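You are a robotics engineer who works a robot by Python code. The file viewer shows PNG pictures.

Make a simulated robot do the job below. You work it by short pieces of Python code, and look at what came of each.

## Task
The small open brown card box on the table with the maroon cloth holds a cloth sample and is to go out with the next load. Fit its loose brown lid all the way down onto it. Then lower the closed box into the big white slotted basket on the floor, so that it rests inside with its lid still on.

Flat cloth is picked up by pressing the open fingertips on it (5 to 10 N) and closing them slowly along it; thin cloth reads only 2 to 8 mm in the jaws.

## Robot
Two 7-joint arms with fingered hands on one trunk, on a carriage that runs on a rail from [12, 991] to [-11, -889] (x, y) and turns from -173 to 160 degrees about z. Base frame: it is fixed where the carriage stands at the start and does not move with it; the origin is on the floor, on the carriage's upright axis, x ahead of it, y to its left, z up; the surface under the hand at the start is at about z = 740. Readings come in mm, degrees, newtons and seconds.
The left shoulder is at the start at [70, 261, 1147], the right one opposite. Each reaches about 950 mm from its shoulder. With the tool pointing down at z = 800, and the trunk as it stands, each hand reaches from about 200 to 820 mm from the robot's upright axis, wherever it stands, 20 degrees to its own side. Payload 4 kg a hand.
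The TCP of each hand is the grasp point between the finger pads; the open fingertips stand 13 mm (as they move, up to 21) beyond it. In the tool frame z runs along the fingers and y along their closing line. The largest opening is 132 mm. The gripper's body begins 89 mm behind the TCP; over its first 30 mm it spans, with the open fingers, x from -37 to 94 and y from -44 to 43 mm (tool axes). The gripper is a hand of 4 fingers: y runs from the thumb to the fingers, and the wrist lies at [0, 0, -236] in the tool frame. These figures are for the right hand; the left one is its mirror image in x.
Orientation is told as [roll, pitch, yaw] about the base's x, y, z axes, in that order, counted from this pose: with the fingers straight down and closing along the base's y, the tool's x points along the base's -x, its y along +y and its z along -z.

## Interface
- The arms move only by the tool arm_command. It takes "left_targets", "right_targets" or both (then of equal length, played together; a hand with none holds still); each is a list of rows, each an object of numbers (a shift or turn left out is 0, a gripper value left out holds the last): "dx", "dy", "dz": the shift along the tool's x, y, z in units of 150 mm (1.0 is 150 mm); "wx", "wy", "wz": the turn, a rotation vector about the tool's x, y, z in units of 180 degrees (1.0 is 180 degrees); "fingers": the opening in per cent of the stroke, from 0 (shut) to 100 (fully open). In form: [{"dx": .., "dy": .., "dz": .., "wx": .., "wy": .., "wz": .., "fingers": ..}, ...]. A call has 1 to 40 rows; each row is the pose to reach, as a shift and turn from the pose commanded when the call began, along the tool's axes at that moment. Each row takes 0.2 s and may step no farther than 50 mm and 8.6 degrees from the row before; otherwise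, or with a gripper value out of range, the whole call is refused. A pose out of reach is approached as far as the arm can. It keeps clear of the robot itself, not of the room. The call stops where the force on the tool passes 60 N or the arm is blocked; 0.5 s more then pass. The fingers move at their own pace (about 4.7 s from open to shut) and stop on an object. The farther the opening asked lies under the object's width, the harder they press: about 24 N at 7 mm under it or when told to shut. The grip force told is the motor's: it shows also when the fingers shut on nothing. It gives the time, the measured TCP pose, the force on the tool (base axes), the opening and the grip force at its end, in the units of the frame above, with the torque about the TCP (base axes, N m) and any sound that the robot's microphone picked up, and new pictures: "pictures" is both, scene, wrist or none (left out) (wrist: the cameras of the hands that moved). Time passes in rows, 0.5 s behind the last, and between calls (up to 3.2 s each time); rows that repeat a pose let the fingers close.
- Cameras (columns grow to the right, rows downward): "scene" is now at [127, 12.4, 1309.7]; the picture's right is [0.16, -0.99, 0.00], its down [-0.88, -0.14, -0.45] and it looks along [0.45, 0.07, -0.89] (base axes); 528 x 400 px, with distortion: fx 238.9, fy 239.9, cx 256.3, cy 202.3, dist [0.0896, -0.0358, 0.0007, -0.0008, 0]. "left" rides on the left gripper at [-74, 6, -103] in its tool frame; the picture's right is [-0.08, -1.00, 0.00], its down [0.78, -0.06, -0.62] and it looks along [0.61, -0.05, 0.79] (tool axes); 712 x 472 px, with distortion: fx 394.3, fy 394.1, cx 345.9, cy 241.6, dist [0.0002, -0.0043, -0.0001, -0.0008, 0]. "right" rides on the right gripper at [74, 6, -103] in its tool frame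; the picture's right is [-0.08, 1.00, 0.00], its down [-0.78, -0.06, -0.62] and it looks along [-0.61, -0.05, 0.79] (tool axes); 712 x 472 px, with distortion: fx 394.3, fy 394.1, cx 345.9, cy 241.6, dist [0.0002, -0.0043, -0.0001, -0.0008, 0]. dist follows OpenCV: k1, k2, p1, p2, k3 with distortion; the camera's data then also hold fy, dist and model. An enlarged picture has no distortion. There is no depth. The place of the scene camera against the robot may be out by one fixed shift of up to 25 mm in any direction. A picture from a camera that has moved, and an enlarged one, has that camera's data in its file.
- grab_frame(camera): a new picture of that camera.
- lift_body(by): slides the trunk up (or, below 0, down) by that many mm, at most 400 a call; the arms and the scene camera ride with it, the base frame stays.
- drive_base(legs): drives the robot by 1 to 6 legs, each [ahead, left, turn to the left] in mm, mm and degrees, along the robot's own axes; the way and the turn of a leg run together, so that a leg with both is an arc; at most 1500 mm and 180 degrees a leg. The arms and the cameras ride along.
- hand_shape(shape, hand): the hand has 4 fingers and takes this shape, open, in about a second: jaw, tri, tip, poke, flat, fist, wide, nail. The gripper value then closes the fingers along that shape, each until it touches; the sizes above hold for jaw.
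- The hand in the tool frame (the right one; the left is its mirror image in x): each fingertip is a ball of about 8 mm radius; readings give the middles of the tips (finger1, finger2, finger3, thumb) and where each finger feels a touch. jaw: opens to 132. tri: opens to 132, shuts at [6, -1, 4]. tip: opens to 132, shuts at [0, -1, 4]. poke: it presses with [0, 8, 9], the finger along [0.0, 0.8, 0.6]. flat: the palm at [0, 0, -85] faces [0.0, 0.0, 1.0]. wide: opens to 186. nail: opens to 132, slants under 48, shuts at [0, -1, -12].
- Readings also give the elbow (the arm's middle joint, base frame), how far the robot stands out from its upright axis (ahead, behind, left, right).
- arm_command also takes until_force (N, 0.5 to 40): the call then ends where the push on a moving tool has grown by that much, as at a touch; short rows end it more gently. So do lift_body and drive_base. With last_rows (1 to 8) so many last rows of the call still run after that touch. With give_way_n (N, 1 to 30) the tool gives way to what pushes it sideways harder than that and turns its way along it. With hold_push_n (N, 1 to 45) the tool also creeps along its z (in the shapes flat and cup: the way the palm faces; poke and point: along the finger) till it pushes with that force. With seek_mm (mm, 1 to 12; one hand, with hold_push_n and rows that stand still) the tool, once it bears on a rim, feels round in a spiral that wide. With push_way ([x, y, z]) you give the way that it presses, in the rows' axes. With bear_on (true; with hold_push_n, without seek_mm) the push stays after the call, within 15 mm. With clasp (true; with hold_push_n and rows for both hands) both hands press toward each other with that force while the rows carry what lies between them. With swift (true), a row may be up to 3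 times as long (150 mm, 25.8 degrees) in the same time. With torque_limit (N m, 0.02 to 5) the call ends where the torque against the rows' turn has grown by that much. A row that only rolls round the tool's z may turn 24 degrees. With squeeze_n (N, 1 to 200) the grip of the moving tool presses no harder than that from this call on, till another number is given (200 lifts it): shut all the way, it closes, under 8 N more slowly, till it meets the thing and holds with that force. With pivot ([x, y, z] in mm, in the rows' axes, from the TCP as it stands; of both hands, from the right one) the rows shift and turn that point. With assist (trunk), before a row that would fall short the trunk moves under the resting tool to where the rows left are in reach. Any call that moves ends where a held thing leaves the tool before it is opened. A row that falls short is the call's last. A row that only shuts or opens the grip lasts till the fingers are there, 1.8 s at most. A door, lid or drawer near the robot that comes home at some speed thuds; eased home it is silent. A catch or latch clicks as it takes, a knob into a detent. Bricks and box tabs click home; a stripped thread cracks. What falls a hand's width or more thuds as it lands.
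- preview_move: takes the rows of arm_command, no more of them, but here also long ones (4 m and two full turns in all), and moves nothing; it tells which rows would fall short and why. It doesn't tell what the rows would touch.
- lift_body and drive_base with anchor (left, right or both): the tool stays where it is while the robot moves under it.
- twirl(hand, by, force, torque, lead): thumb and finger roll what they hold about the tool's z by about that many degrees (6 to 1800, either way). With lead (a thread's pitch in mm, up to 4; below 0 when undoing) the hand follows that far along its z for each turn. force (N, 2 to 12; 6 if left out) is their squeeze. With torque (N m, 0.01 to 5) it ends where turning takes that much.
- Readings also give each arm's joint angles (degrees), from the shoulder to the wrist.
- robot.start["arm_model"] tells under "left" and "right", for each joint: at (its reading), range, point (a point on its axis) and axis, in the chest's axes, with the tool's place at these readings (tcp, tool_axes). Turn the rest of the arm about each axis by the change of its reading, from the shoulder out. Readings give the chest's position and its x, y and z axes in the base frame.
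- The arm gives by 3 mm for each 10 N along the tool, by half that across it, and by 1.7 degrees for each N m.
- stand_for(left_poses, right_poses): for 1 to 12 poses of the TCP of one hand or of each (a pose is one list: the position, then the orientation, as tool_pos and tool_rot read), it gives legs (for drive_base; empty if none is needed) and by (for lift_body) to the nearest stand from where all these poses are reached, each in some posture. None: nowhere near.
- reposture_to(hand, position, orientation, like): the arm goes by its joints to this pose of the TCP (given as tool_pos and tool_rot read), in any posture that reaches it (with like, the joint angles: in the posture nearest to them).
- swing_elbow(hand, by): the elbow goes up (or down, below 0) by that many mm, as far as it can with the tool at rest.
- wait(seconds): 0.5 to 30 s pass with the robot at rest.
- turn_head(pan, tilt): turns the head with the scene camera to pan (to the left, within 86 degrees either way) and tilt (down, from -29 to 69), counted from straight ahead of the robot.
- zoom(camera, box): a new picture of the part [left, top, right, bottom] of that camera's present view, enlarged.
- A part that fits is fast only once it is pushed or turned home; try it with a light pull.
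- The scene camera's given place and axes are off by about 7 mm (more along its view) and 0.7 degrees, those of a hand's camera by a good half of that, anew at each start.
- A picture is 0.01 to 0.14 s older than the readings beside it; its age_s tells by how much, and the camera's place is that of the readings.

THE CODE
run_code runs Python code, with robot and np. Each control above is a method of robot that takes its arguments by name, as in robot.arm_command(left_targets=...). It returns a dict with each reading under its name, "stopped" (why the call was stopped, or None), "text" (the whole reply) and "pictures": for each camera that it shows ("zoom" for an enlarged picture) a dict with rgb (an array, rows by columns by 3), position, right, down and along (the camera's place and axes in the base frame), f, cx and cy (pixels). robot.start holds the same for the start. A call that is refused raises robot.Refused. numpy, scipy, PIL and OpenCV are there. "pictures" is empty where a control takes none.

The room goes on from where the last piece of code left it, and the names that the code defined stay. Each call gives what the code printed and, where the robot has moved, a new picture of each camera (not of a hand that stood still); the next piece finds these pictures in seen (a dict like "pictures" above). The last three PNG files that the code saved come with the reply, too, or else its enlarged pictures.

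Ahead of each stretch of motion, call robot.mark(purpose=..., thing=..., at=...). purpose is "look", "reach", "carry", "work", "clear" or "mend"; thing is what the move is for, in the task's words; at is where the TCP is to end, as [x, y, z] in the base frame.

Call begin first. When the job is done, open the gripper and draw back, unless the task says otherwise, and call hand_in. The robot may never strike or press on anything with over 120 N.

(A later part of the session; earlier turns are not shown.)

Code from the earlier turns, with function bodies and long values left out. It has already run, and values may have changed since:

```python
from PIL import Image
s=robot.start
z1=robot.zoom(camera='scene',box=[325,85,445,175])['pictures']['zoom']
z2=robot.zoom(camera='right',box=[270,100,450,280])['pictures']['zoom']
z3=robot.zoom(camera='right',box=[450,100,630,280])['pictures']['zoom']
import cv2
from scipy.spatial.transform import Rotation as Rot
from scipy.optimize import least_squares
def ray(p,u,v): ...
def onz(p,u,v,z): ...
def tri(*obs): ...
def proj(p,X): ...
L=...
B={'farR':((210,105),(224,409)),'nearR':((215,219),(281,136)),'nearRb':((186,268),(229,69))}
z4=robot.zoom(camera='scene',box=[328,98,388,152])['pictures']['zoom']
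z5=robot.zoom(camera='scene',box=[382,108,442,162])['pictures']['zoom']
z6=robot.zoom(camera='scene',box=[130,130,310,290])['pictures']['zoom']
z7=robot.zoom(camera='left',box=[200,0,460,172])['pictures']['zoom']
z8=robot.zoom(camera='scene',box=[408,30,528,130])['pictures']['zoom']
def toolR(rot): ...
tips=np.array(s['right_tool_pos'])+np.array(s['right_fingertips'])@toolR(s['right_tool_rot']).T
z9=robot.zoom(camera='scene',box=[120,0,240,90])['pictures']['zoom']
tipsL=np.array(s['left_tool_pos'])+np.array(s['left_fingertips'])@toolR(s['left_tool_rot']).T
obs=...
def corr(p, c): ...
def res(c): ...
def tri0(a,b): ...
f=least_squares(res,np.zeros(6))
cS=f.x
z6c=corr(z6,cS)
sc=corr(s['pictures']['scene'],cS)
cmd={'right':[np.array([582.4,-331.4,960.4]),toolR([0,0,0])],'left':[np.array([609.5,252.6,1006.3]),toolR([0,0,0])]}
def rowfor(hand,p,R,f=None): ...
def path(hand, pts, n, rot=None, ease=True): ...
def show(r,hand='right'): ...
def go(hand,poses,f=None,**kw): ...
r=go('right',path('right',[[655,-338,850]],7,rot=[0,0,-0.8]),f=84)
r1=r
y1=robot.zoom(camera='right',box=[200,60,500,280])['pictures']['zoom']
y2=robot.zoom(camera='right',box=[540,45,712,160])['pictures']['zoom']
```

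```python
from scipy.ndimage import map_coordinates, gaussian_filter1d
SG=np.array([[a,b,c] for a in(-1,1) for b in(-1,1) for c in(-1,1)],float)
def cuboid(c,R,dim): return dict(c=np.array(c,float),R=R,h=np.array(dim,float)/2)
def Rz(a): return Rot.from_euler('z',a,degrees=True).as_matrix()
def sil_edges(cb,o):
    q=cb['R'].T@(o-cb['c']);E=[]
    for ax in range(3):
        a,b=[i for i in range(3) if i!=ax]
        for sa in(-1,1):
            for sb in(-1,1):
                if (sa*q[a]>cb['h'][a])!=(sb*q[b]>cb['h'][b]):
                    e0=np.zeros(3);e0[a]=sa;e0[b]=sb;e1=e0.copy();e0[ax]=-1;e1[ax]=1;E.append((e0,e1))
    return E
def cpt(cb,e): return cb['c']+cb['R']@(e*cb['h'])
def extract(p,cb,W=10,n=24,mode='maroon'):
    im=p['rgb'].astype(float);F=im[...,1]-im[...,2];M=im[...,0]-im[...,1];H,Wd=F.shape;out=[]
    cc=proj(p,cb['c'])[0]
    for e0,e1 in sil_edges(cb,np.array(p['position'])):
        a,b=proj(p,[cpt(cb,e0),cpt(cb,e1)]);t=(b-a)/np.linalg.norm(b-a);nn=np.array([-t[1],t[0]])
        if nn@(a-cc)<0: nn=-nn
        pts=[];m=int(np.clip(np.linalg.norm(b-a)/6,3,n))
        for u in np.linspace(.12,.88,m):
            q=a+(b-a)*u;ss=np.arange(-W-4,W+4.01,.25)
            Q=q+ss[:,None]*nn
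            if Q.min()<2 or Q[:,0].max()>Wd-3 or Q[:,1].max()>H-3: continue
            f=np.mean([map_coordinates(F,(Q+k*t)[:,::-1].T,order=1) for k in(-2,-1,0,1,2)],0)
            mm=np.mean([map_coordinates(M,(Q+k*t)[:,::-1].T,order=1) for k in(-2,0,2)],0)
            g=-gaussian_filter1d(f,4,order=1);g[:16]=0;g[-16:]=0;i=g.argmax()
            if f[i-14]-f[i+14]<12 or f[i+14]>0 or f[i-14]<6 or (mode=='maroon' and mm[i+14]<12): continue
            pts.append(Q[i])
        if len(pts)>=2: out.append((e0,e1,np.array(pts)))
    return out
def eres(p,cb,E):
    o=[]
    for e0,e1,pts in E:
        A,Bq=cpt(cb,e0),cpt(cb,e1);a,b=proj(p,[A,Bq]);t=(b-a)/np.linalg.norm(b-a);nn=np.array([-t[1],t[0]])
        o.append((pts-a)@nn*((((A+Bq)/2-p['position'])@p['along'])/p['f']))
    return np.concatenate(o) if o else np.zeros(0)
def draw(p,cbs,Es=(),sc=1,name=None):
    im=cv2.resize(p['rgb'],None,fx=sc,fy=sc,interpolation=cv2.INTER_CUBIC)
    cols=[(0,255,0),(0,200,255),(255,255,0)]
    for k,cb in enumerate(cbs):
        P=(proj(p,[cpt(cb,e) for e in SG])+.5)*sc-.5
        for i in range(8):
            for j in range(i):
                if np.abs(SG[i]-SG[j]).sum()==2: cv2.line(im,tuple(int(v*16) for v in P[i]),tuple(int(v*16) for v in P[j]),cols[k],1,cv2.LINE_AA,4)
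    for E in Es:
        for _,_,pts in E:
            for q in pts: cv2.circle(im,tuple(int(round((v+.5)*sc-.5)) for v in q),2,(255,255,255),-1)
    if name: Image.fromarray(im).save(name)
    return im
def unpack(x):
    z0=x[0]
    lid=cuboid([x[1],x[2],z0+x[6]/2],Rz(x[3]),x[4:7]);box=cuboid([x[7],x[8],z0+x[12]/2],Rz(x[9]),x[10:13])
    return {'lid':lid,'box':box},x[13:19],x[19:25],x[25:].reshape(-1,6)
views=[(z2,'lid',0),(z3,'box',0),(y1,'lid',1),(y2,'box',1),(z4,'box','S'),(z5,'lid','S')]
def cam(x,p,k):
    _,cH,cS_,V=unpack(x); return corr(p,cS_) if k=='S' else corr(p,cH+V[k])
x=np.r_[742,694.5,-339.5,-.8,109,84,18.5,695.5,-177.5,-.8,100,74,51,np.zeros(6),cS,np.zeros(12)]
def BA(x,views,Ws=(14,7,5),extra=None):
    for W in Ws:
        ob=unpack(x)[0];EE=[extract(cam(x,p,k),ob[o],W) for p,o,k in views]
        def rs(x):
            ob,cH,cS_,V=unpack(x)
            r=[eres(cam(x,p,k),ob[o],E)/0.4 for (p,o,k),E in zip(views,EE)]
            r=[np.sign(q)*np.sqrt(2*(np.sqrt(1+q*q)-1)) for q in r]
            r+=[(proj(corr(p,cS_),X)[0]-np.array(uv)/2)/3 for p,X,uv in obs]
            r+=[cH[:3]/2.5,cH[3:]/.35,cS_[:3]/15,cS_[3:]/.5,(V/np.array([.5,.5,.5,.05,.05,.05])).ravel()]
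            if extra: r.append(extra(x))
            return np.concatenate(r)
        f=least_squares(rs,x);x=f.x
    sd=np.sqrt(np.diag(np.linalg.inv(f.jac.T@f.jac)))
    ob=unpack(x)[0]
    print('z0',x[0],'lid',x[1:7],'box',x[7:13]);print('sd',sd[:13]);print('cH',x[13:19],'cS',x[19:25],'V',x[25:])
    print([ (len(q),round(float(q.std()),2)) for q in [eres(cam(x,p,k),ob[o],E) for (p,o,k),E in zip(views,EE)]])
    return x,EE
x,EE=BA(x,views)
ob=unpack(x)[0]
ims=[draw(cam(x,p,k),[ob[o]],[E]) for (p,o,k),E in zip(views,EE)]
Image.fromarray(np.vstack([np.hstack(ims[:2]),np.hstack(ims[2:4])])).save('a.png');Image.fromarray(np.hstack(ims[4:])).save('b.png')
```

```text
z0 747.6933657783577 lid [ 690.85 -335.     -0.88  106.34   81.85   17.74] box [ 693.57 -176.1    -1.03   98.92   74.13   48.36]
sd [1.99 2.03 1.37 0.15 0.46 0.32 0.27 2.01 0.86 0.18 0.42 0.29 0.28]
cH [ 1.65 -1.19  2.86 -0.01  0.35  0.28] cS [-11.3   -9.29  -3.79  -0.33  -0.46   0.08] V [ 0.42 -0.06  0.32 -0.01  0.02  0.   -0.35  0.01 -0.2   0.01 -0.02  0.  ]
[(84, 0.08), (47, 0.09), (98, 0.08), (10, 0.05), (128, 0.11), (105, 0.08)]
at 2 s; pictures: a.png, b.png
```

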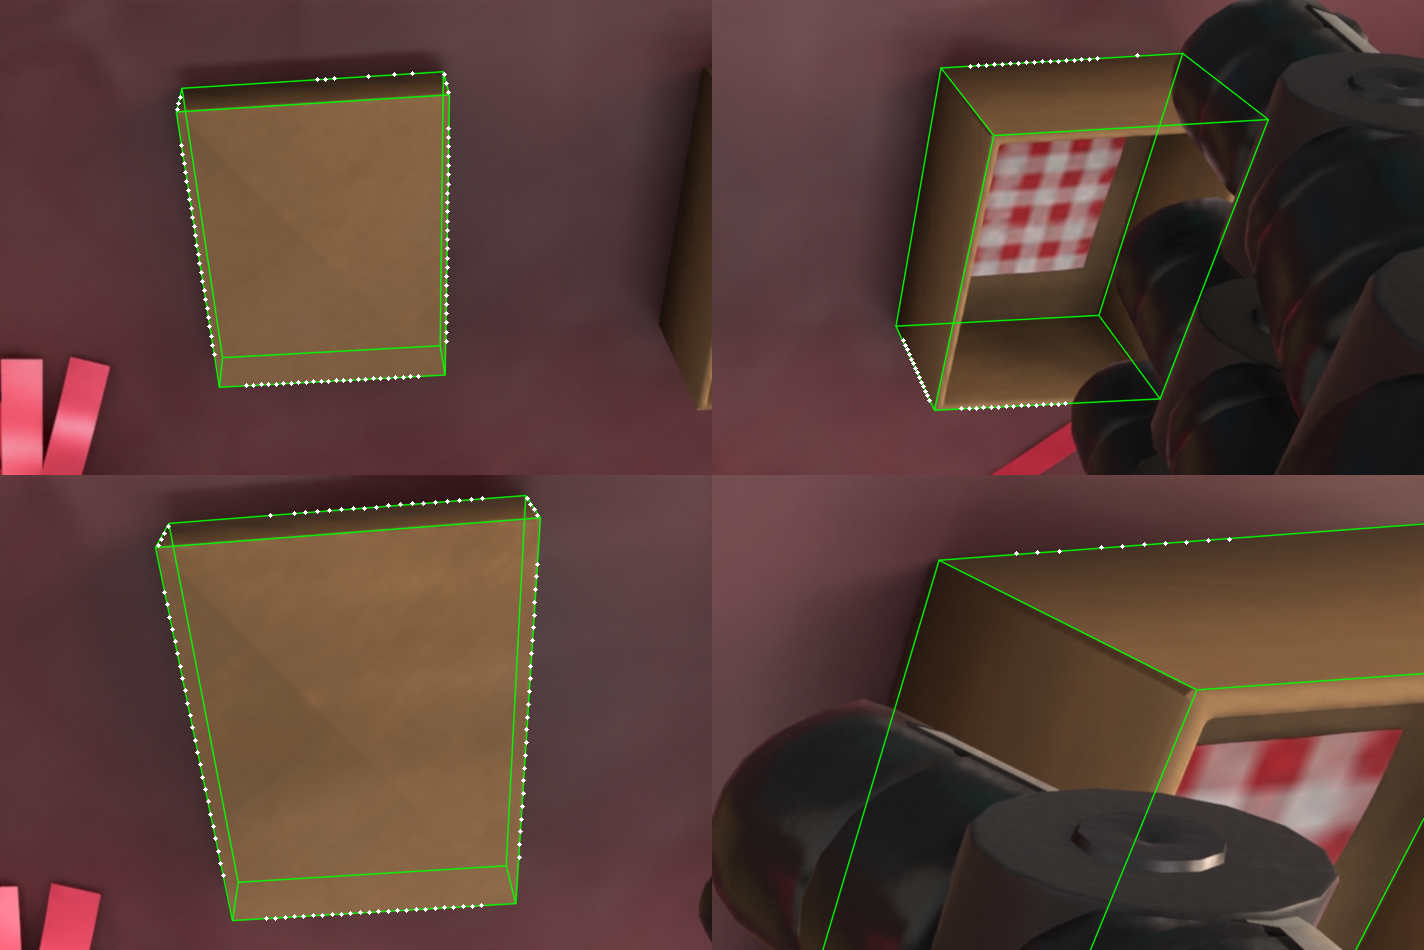

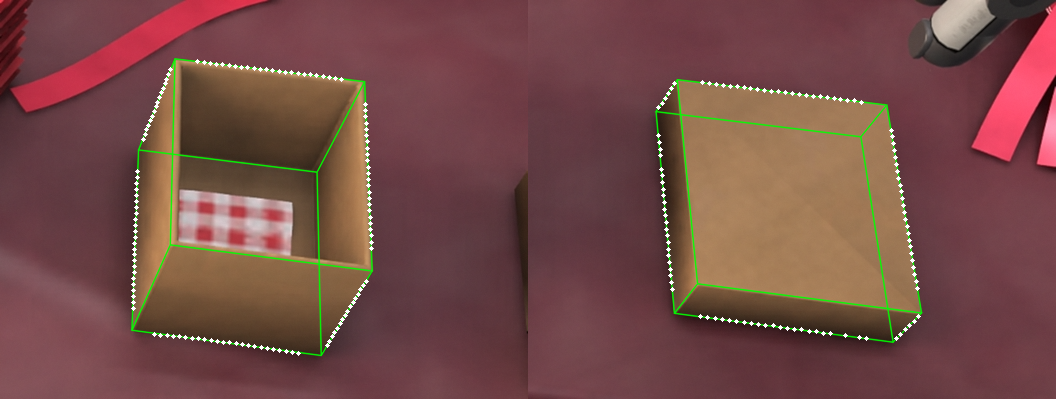

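```python
y3=robot.zoom(camera='right',box=[470,85,690,320])['pictures']['zoom']
y4=robot.zoom(camera='right',box=[60,185,220,305])['pictures']['zoom']
tips1=np.array(r1['right_tool_pos'])+np.array(r1['right_fingertips'])@toolR(r1['right_tool_rot']).T
def sphere_outline(p,c,rad):
    d=c-p['position'];D=np.linalg.norm(d);d=d/D;a=np.cross(d,[0,0,1.]);a/=np.linalg.norm(a);b=np.cross(d,a)
    th=np.linspace(0,2*np.pi,60);rr=rad*D/np.sqrt(D*D-rad*rad)
    return proj(p,c+rr*(np.outer(np.cos(th),a)+np.outer(np.sin(th),b)))
out=[]
for p in(y3,y4):
    im=(255*(p['rgb']/255.)**0.55).astype(np.uint8).copy()
    for t in tips1:
        cv2.polylines(im,[np.int32(sphere_outline(p,t,8))],True,(0,255,0),1)
        cv2.polylines(im,[np.int32(sphere_outline(cam(x,p,1),t,8))],True,(255,255,0),1)
    out.append(im)
Image.fromarray(np.hstack(out)).save('a.png')
```

```text
at 2 s; pictures: a.png
```

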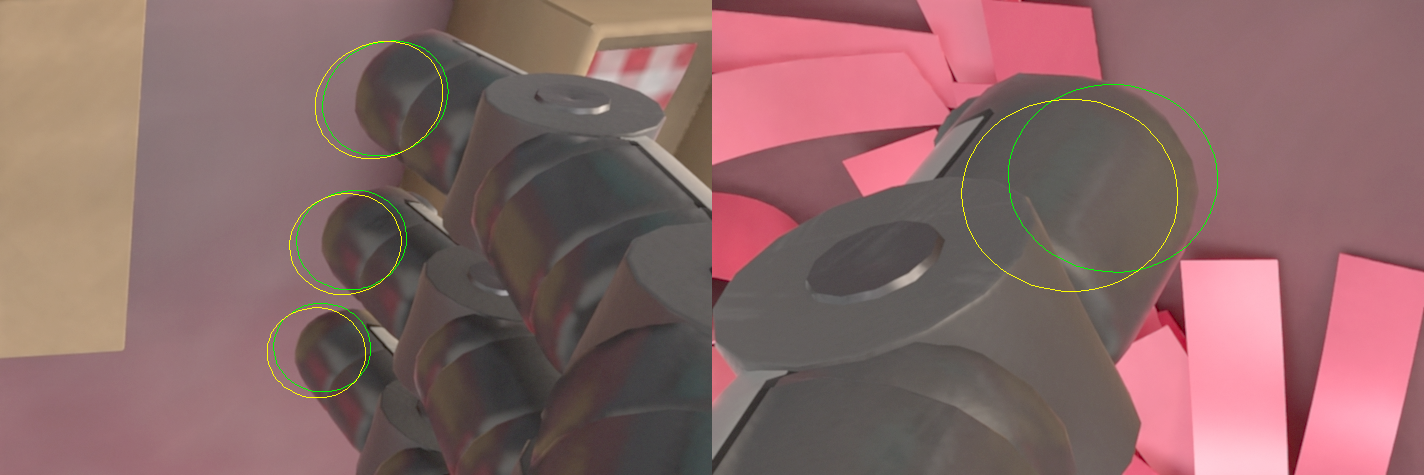

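```python
tang=[(y3,tips1[0],(356,103),-1),(y3,tips1[1],(322,246),-1),(y3,tips1[2],(295,356),-1),(y4,tips1[3],(1197-712,190),1)]
def extra(x):
    r=[];rv=[]
    for p,t,uv,sg in tang:
        O=sphere_outline(cam(x,p,1),t,8);w=np.exp((sg*O[:,0]-(sg*O[:,0]).max())/1.0);q=(O*w[:,None]).sum(0)/w.sum()
        k=((t-p['position'])@p['along'])/p['f']
        r.append(sg*(q[0]-uv[0])*k);rv.append((q[1]-uv[1])*k)
    r=np.array(r)
    return np.r_[(r-r.mean())/0.6,r.mean()/1.0,np.array(rv)/1.0]
def BA(x,views,Ws=(7,5),extra=None):
    for W in Ws:
        ob=unpack(x)[0];EE=[extract(cam(x,p,k),ob[o],W) for p,o,k in views]
        def rs(x):
            ob,cH,cS_,V=unpack(x)
            r=[eres(cam(x,p,k),ob[o],E)/0.4 for (p,o,k),E in zip(views,EE)]
            r=[np.sign(q)*np.sqrt(2*(np.sqrt(1+q*q)-1)) for q in r]
            r+=[(proj(corr(p,cS_),X)[0]-np.array(uv)/2)/4 for p,X,uv in obs]
            r+=[cH[:3]/[2.5,2.5,5],cH[3:]/.35,cS_[:3]/15,cS_[3:]/.5,(V/np.array([.5,.5,.5,.05,.05,.05])).ravel()]
            if extra: r.append(extra(x))
            return np.concatenate(r)
        f=least_squares(rs,x);x=f.x
    sd=np.sqrt(np.diag(np.linalg.inv(f.jac.T@f.jac)))
    ob=unpack(x)[0]
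    print('z0',x[0],'lid',x[1:7],'box',x[7:13]);print('sd',sd[:13]);print('cH',x[13:19],'cS',x[19:25],'V',x[25:])
    print([ (len(q),round(float(q.std()),2)) for q in [eres(cam(x,p,k),ob[o],E) for (p,o,k),E in zip(views,EE)]])
    return x,EE
x,EE=BA(x,views,extra=extra);print(extra(x))
```

```text
z0 742.8948101877924 lid [ 693.98 -338.54   -0.94  107.2    82.52   17.9 ] box [ 696.96 -178.28   -1.12   99.78   74.79   48.69]
sd [1.19 1.03 0.39 0.15 0.34 0.2  0.26 1.02 0.37 0.17 0.27 0.18 0.26]
cH [-1.52 -1.27  6.45 -0.05  0.33  0.34] cS [-11.84  -9.1   -4.42  -0.39  -0.42   0.16] V [ 0.36 -0.08 -0.13 -0.    0.03 -0.   -0.42  0.03  0.19  0.   -0.02  0.01]
[(84, 0.07), (47, 0.1), (98, 0.08), (10, 0.05), (128, 0.12), (105, 0.07)]
[ 0.8  -0.1  -0.3  -0.4   0.15 -0.51 -0.44 -0.66  0.47]
at 2 s; pictures: none, as the robot has not moved
```

```python
robot.mark(purpose='reach',thing='brown lid',at=[694,-337.5,760])
r=go('right',path('right',[[694,-337.5,825],[694,-337.3,760]],8,rot=[0,0,-1.0]),f=78)
show(r);r2=r
w1=robot.zoom(camera='scene',box=[382,100,452,160])['pictures']['zoom']
w2=robot.zoom(camera='right',box=[100,0,600,330])['pictures']['zoom']
ob=unpack(x)[0]
draw(cam(x,w1,'S'),[ob['lid']],sc=2,name='a.png');draw(corr(w2,x[13:19]),[ob['lid']],name='b.png')
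```

```text
stopped: None
  time_s 3.8
  right_tool_pos [694.3, -337.9, 758.5]
  right_tool_rot [0.2, 0.0, -1.0]
  right_force [-0.5, 0.0, -0.1]
  right_moment [-0.03, 0.01, 0.02]
  right_width 99.9
  right_grasp_force 0.0
  right_shape jaw
  right_fingertips [[23.3, 59.4, 5.5], [0.0, 59.9, 4.4], [-22.4, 58.3, 5.1], [0.3, -61.2, 2.4]]
  right_joint angles [78.5, 33.8, -95.0, 46.5, -89.0, 75.1, 104.0]
  right_elbow [393.4, -442.4, 1081.2]
  right joints allow a turn about the tool's z of [60.0, -270.0]
  robot x, y, heading [1.7, 0.7, 0.0]
  chest position [-0.2, 0.1, 1147.0]
at 4 s; pictures: scene, right, a.png, b.png
```

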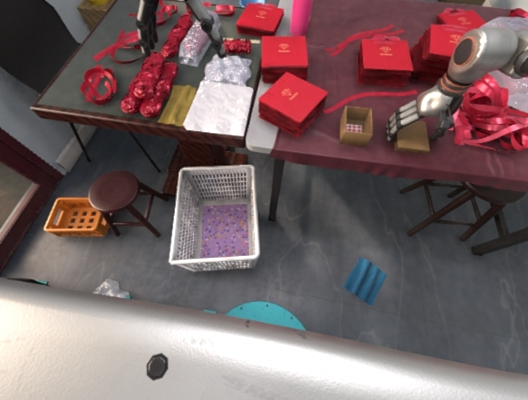

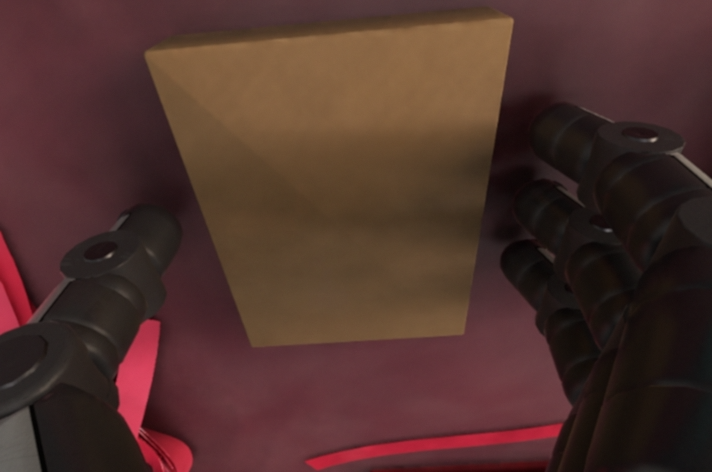

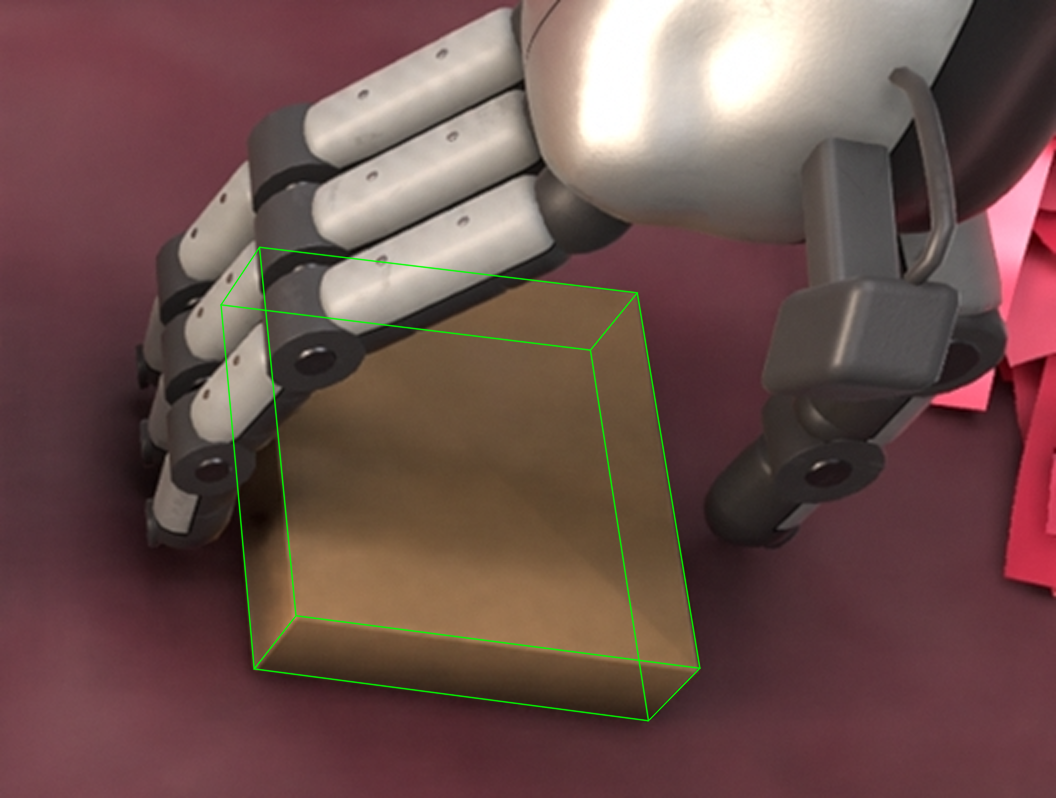

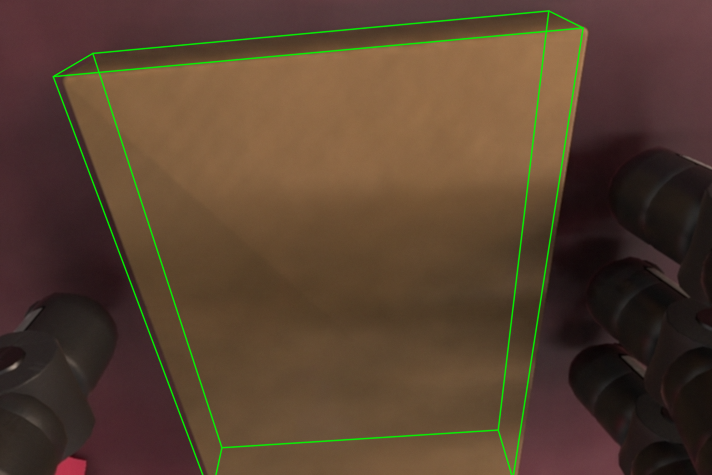

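```python
w2=robot.zoom(camera='right',box=[70,0,620,365])['pictures']['zoom']
x=np.r_[x,np.zeros(6)];views.append((w2,'lid',2))
x,EE=BA(x,views,Ws=(12,5),extra=extra)
lidc=unpack(x)[0]['lid']
print('cam pos',w2['position'], 'implied tcp',w2['position']-toolR(r['right_tool_rot'])@np.array([74,6,-103.]))
draw(cam(x,w2,2),[lidc],[EE[-1]],name='a.png')
```

```text
z0 742.7671734833932 lid [ 694.09 -338.45   -0.88  107.22   82.48   17.92] box [ 696.98 -178.2    -1.07   99.77   74.79   48.74]
sd [1.12 0.94 0.36 0.14 0.29 0.17 0.24 0.95 0.36 0.17 0.26 0.17 0.25]
cH [-2.06 -1.2   6.56 -0.03  0.4   0.33] cS [-11.24  -8.8   -4.67  -0.38  -0.46   0.12] V [ 0.54 -0.05 -0.05 -0.01  0.03 -0.   -0.08  0.04  0.27 -0.   -0.01  0.01 -0.54 -0.04 -0.15  0.01 -0.02 -0.  ]
[(85, 0.09), (47, 0.1), (98, 0.08), (12, 0.05), (128, 0.11), (105, 0.08), (105, 0.07)]
cam pos [ 620.4 -329.7  863.1] implied tcp [ 694.29 -336.63  760.08]
at 4 s; pictures: a.png
```

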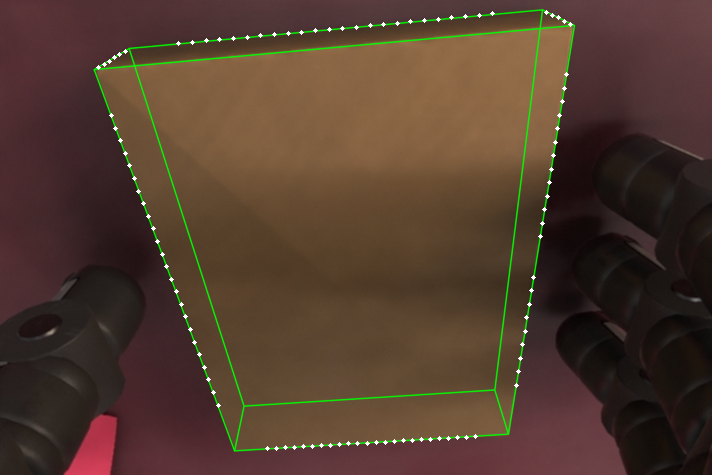

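```python
robot.mark(purpose='reach',thing='brown lid',at=[694,-337.4,757.5])
R=toolR([0,0,-0.9]);p=np.array([694,-337.4,757.5])
r=go('right',[(p,R)]*6,f=[74,50,50,50,50,50],squeeze_n=12)
print(r['text'])
def fitcub(pics,cb,Ws=(12,5),free=(0,1,2,3,4,5),mode='maroon',prior=(10,10,10,5,5,5)):
    d=np.zeros(6);free=list(free)
    def mk(d): return dict(c=cb['c']+d[:3],R=Rot.from_rotvec(np.radians(d[3:])).as_matrix()@cb['R'],h=cb['h'])
    for W in Ws:
        EE=[extract(p,mk(d),W,mode=mode) for p in pics]
        def rs(v):
            e=np.zeros(6);e[free]=v;q=np.concatenate([eres(p,mk(e),E) for p,E in zip(pics,EE)])/.3
            return np.r_[np.sign(q)*np.sqrt(np.log1p(q*q)) if W<8 else np.sign(q)*np.sqrt(2*(np.sqrt(1+q*q)-1)),e/np.array(prior)]
        f=least_squares(rs,d[free]);d[free]=f.x
    c=mk(d);q=[eres(p,c,E) for p,E in zip(pics,EE)]
    print('fit c',c['c'],'rpy',Rot.from_matrix(c['R']).as_euler('xyz',degrees=True),'sd',np.sqrt(np.diag(np.linalg.inv(f.jac.T@f.jac))),[(len(a),round(float(a.std()),2)) for a in q if len(a)])
    return c,EE
w3=robot.zoom(camera='right',box=[70,0,620,365])['pictures']['zoom']
pc=corr(w3,x[13:19]);c,E=fitcub([pc],lidc);draw(pc,[c],E,name='a.png')
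```

```text
time_s: 5.9
left_tool_pos: [609.5, 252.4, 1006.7]
left_tool_rot: [0.0, 0.0, 0.0]
left_force: [0.1, 0.1, -0.2]
left_mean force: [0.25, 0.01, 0.21]
left_moment: [0.01, -0.02, 0.01]
left_width: 131.8
left_grasp_force: 0.0
left_shape: jaw
left_fingertips: [[-22.8, 74.2, 4.8], [0.7, 74.1, 5.0], [22.8, 73.9, 4.7], [-0.3, -75.8, 4.3]]
left_joint angles: [95.1, 40.1, -82.8, 77.4, -88.4, 101.1, -52.3]
left_elbow: [374.2, 481.5, 1178.3]
right_tool_pos: [694.4, -336.5, 758.6]
right_tool_rot: [0.1, -0.1, -1.1]
right_force: [0.0, 0.6, -0.3]
right_mean force: [0.1, 0.03, 0.42]
right_moment: [-0.02, 0.01, 0.0]
right_width: 75.6
right_grasp_force: 11.9
right_shape: jaw
right_fingertips: [[22.8, 45.2, 4.8], [-0.4, 45.1, 5.4], [-22.5, 45.5, 4.2], [0.5, -50.8, 4.4]]
right_touch: [[22.5, 39.0, 4.7], [0.9, 39.2, 5.3], [-23.6, 38.9, 4.7], [0.1, -44.4, 3.5]]
right_joint angles: [78.4, 33.7, -95.0, 46.4, -89.0, 75.0, 104.0]
right_elbow: [388.2, -442.0, 1077.3]
right joints allow a turn about the tool's z of: [60.0, -270.0]
trunk travel left (down, up): [-625.0, 315.0]
robot x, y, heading: [1.7, 0.7, 0.0]
stands out: [752.0, 219.0, 1202.0, 1100.0]
chest position: [-0.2, 0.1, 1147.0]
chest axes: [[1.0, 0.0, 0.0], [0.0, 1.0, 0.0], [0.0, 0.0, 1.0]]
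head pan, tilt: [9.1, 63.1]
fit c [ 693.9  -340.68  751.3 ] rpy [ 0.34  0.01 -0.96] sd [0.05 0.07 0.09 0.24 0.11 0.1 ] [(87, 0.06)]
at 6 s; pictures: scene, right, a.png
```

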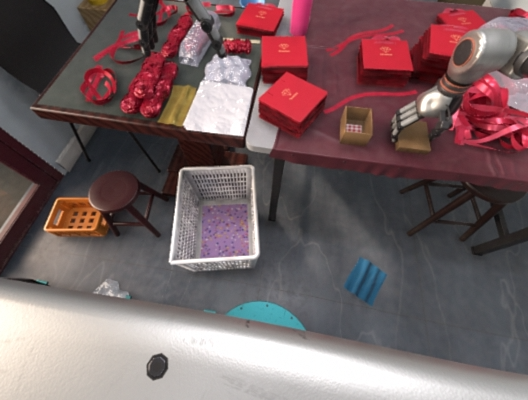

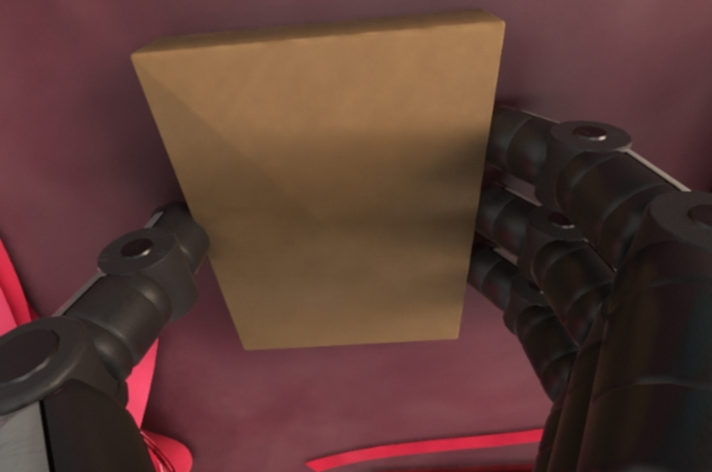

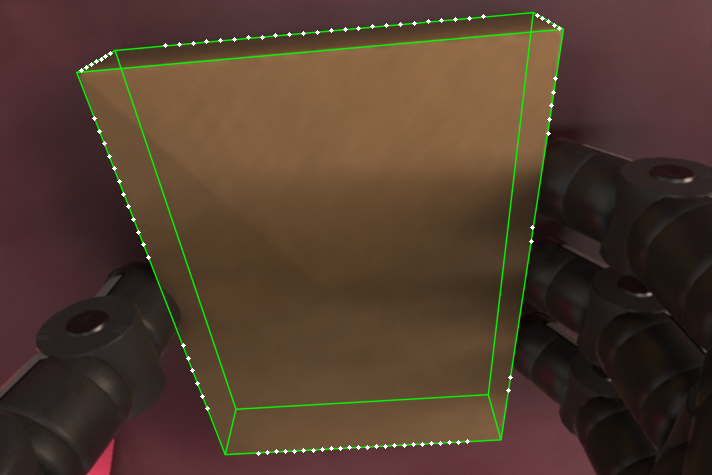

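```python
print('cam pos',w3['position'], 'implied tcp',w3['position']-toolR(r['right_tool_rot'])@np.array([74,6,-103.]))
P=path('right',[[694,-337.4,850],[695,-300,850],[697,-175.2,850],[697,-175.2,815]],11,rot=[0,0,-1.0])
print(np.array([p for p,_ in P]))
assert all(p[2]>818 for p,_ in P if -290<p[1]<-185)
robot.mark(purpose='carry',thing='brown lid',at=[697,-175.2,815])
r=go('right',P);show(r)
w4=robot.zoom(camera='right',box=[70,0,620,365])['pictures']['zoom']
w5=robot.zoom(camera='scene',box=[328,95,388,152])['pictures']['zoom']
lid0=dict(c=c['c']+np.array([3,162.2,57]),R=c['R'],h=c['h'])
pc=corr(w4,x[13:19]);c2,E=fitcub([pc],lid0);boxc=unpack(x)[0]['box'];draw(pc,[c2,boxc],E,name='a.png')
ps=cam(x,w5,'S');c3,E=fitcub([ps,pc],c2);draw(ps,[c3,boxc],E[:1],sc=2,name='b.png')
```

```text
cam pos [ 619.9 -329.8  861. ] implied tcp [ 693.95 -337.04  758.12]
[[ 694.   -337.36  762.14]
 [ 694.02 -336.74  775.65]
 [ 694.1  -333.33  796.67]
 [ 694.37 -321.03  820.88]
 [ 694.89 -294.88  837.29]
 [ 695.49 -262.89  842.88]
 [ 696.05 -231.69  842.1 ]
 [ 696.51 -204.74  837.31]
 [ 696.84 -185.06  829.3 ]
 [ 696.99 -176.04  819.53]
 [ 697.   -175.2   815.  ]]
stopped: None
  time_s 8.5
  right_tool_pos [696.9, -175.3, 814.7]
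  right_tool_rot [0.1, 0.0, -1.1]
  right_force [0.1, 0.2, -0.6]
  right_moment [-0.01, 0.0, 0.03]
  right_width 75.6
  right_grasp_force 12.5
  right_shape jaw
  right_fingertips [[22.8, 45.2, 4.8], [-0.4, 45.1, 5.4], [-22.5, 45.5, 4.2], [0.5, -50.8, 4.4]]
  right_touch [[23.1, 39.0, 5.0], [0.4, 39.0, 4.7], [-21.8, 38.9, 5.7], [0.4, -44.1, 2.9]]
  right_joint angles [84.3, 20.4, -96.6, 49.0, -88.3, 80.0, 119.9]
  right_elbow [430.6, -361.0, 1103.2]
  right joints allow a turn about the tool's z of [50.0, -290.0]
  robot x, y, heading [1.7, 0.7, 0.0]
  chest position [-0.5, -0.9, 1146.1]
fit c [ 697.62 -179.95  806.47] rpy [ 0.34  0.56 -1.1 ] sd [0.08 0.07 0.09 0.24 0.12 0.11] [(66, 0.13)]
fit c [ 697.67 -179.83  806.45] rpy [ 0.32  0.51 -0.98] sd [0.09 0.07 0.09 0.24 0.12 0.1 ] [(38, 0.9), (65, 0.09)]
at 8 s; pictures: scene, right, a.png, b.png
```

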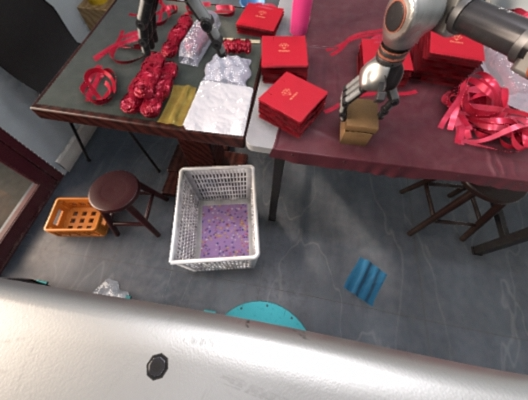

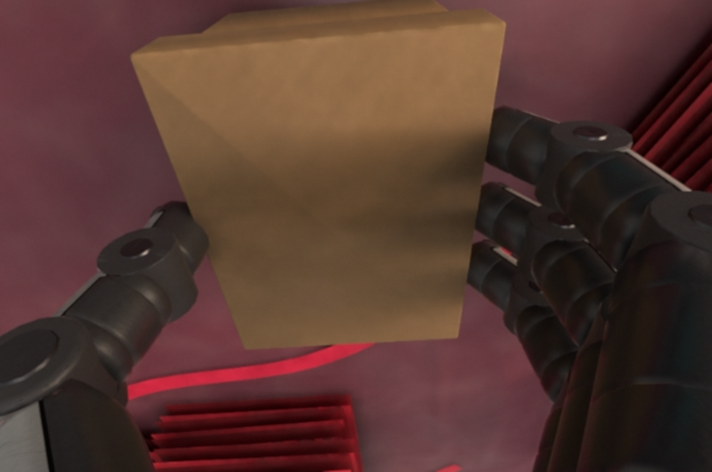

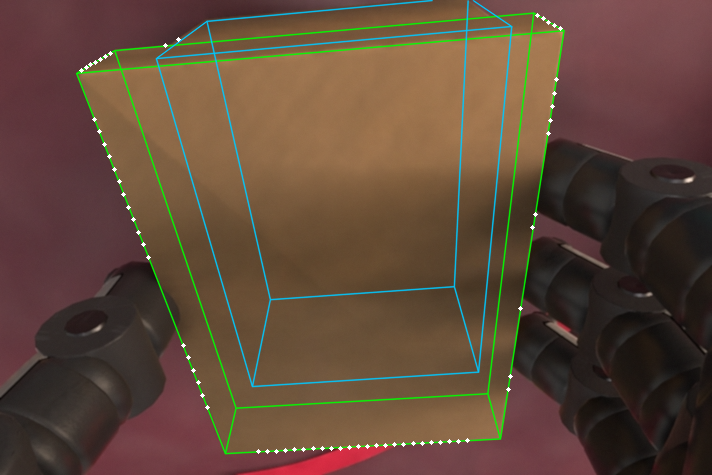

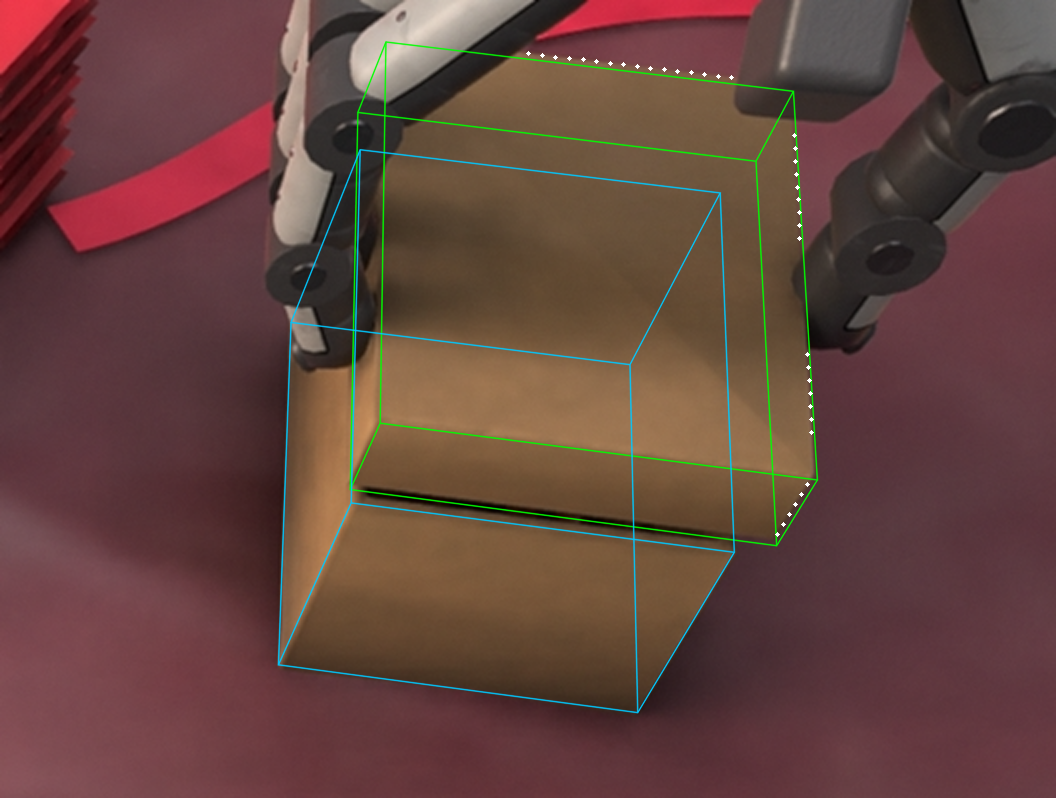

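```python
w6=robot.zoom(camera='right',box=[170,0,290,80])['pictures']['zoom']
w7=robot.zoom(camera='right',box=[390,0,510,80])['pictures']['zoom']
print('implied tcp',w4['position']-toolR(r['right_tool_rot'])@np.array([74,6,-103.]), w5['position'],w6['position'],w4['position'])
def sh(p,d): q=dict(p);q['position']=p['position']+d;return q
def joint(lid0,box0,hp,sp,Ws=(14,8,6)):
    v=np.zeros(12)
    def st(v):
        lid=dict(c=lid0['c']+v[:3],R=Rot.from_rotvec(np.radians(v[3:6])).as_matrix()@lid0['R'],h=lid0['h'])
        cams=[sh(corr(p,x[13:19]),v[6:9]) for p in hp]+[sh(corr(p,x[19:25]),v[9:12]) for p in sp]
        return lid,cams
    for W in Ws:
        lid,cams=st(v);EE=[(extract(p,lid,W),extract(p,box0,W)) for p in cams]
        def rs(v):
            lid,cams=st(v);q=np.concatenate([np.r_[eres(p,lid,a),eres(p,box0,b)] for p,(a,b) in zip(cams,EE)])/.3
            return np.r_[np.sign(q)*np.sqrt(np.log1p(q*q)) if W<10 else np.sign(q)*np.sqrt(2*(np.sqrt(1+q*q)-1)),v/np.array([5,5,5,3,3,3,.8,.8,.8,.8,.8,.8])]
        f=least_squares(rs,v);v=f.x
    lid,cams=st(v)
    print('lid',lid['c'],Rot.from_matrix(lid['R']).as_euler('xyz',degrees=True),'rel box',lid['c']-box0['c'],'cams',v[6:],'sd',np.sqrt(np.diag(np.linalg.inv(f.jac.T@f.jac))))
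    print([[(len(q),round(float(np.sqrt((q**2).mean())),2)) for q in (eres(p,lid,a),eres(p,box0,b)) if len(q)] for p,(a,b) in zip(cams,EE)])
    return lid,cams,EE
lid1,cams,EE=joint(c2,boxc,[w4,w6,w7],[w5])
ims=[draw(p,[lid1,boxc],E,sc=(2 if i==3 else 1)) for i,(p,E) in enumerate(zip(cams,EE))]
Image.fromarray(np.hstack(ims[1:3])).save('a.png');Image.fromarray(ims[3]).save('b.png')
```

```text
implied tcp [ 697.77 -176.24  813.49] [ 127.    12.3 1308.9] [ 623.9 -169.   916.5] [ 623.9 -169.   916.5]
lid [ 697.73 -178.66  808.06] [ 0.29  0.56 -1.1 ] rel box [ 0.75 -0.46 40.92] cams [ 0.07  1.29  1.6   0.55 -0.1  -0.21] sd [0.07 0.08 0.2  0.2  0.1  0.07 0.05 0.07 0.2  0.41 0.17 0.47]
[[(66, 0.15), (18, 0.39)], [(23, 0.15)], [(26, 0.02), (10, 0.09)], [(38, 0.05), (60, 0.16)]]
at 8 s; pictures: a.png, b.png
```

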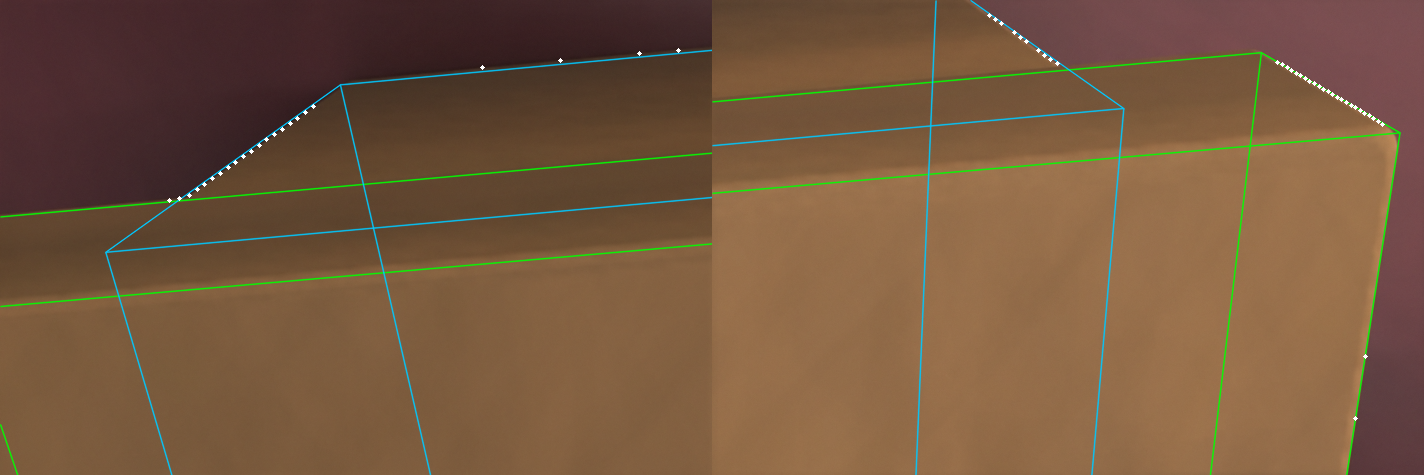

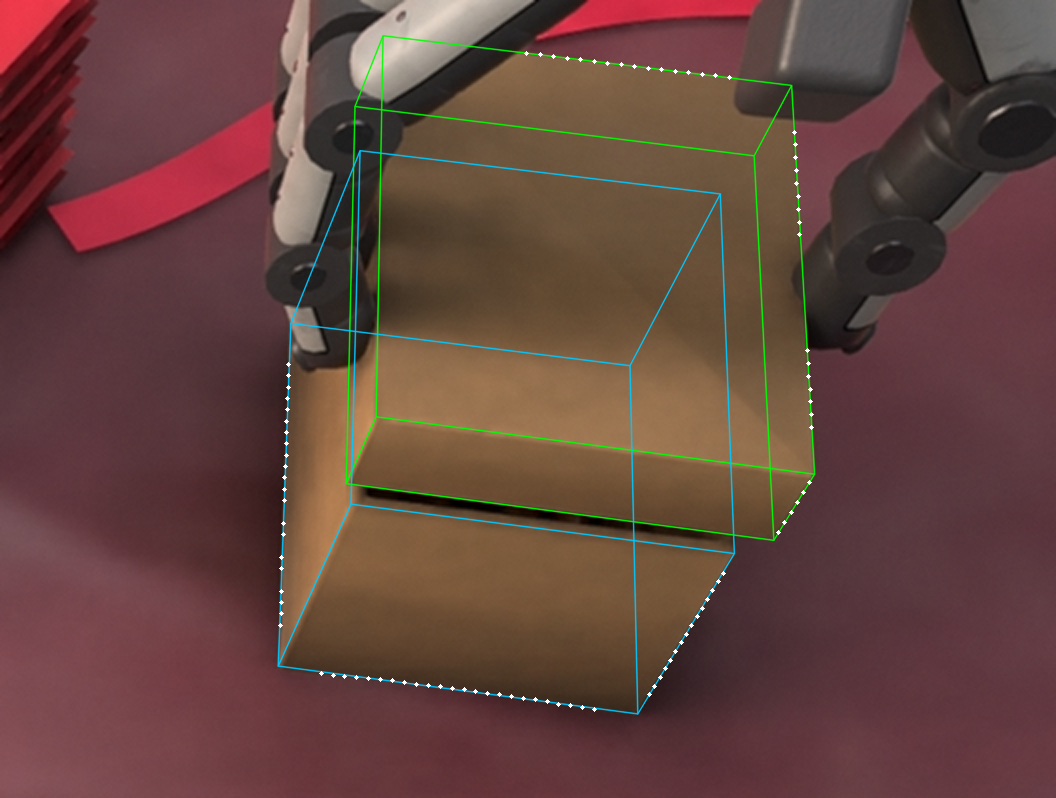

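```python
robot.mark(purpose='work',thing='brown lid onto the card box',at=[696.4,-174.8,791])
R=toolR([0,0,-1.0])
P=[(np.array([696.4,-174.8,z]),R) for z in (812,808,805,802,799,796,794,792,790,788)]
r=go('right',P,until_force=5);show(r)
def look(lid_guess,box_guess):
    global w4,w5,w6,w7
    w4=robot.zoom(camera='right',box=[70,0,620,365])['pictures']['zoom']
    w5=robot.zoom(camera='scene',box=[328,95,388,152])['pictures']['zoom']
    w6=robot.zoom(camera='right',box=[130,0,290,100])['pictures']['zoom']
    w7=robot.zoom(camera='right',box=[380,0,540,100])['pictures']['zoom']
    l,cams,EE=joint(lid_guess,box_guess,[w4,w6,w7],[w5])
    ims=[draw(p,[l,box_guess],E,sc=(2 if i==3 else 1)) for i,(p,E) in enumerate(zip(cams,EE))]
    Image.fromarray(ims[3]).save('b.png');Image.fromarray(cv2.resize(w5['rgb'],None,fx=2,fy=2,interpolation=cv2.INTER_CUBIC)).save('c.png')
    return l
print([l for l in r['text'].split('\n') if not l.startswith(('left','right'))])
g=dict(lid1);g['c']=np.array([697,-178.2,r['right_tool_pos'][2]-7])
lid2=look(g,boxc)
```

```text
stopped: stopped in row 10 (right hand): the force on the tool changed by as much as was asked; the commanded pose now lies on the row's line, as far along as the tool got
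  time_s 11.1
  right_tool_pos [696.4, -173.7, 793.5]
  right_tool_rot [0.2, -0.1, -1.1]
  right_force [0.6, 1.2, 2.3]
  right_moment [0.0, -0.02, 0.02]
  right_width 75.5
  right_grasp_force 11.7
  right_shape jaw
  right_fingertips [[22.8, 45.2, 4.8], [-0.4, 45.1, 5.4], [-22.5, 45.5, 4.2], [0.0, -50.2, 2.8]]
  right_touch [[23.1, 38.7, 4.8], [0.1, 39.0, 5.5], [-22.7, 39.0, 5.1], [0.7, -44.1, 3.4]]
  right_joint angles [82.5, 19.9, -96.8, 48.0, -88.9, 78.1, 119.4]
  right_elbow [427.3, -358.9, 1097.4]
  right joints allow a turn about the tool's z of [50.0, -290.0]
  robot x, y, heading [1.7, 0.7, 0.0]
  chest position [-0.9, -0.7, 1146.1]
['time_s: 11.1', 'trunk travel left (down, up): [-624.0, 316.0]', 'robot x, y, heading: [1.7, 0.7, 0.0]', 'stands out: [775.0, 218.0, 1202.0, 1100.0]', 'chest position: [-0.9, -0.7, 1146.1]', 'chest axes: [[1.0, 0.0, 0.0004], [0.0, 1.0, -0.0001], [-0.0004, 0.0001, 1.0]]', 'head pan, tilt: [9.1, 63.1]', "stopped in row 10 (right hand): the force on the tool changed by as much as was asked; the commanded pose now lies on the row's line, as far along as the tool got"]
lid [ 697.38 -178.75  787.28] [ 0.25 -0.1  -1.03] rel box [ 0.41 -0.55 20.14] cams [ 0.79  1.19 -0.01  0.14  0.13  0.3 ] sd [0.07 0.11 0.22 0.21 0.09 0.06 0.06 0.12 0.21 0.47 0.22 0.52]
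[[(66, 0.12), (28, 0.27)], [(26, 0.01), (8, 0.24)], [(24, 0.02), (7, 0.25)], [(34, 0.05), (36, 0.16)]]
at 11 s; pictures: scene, right, b.png, c.png
```

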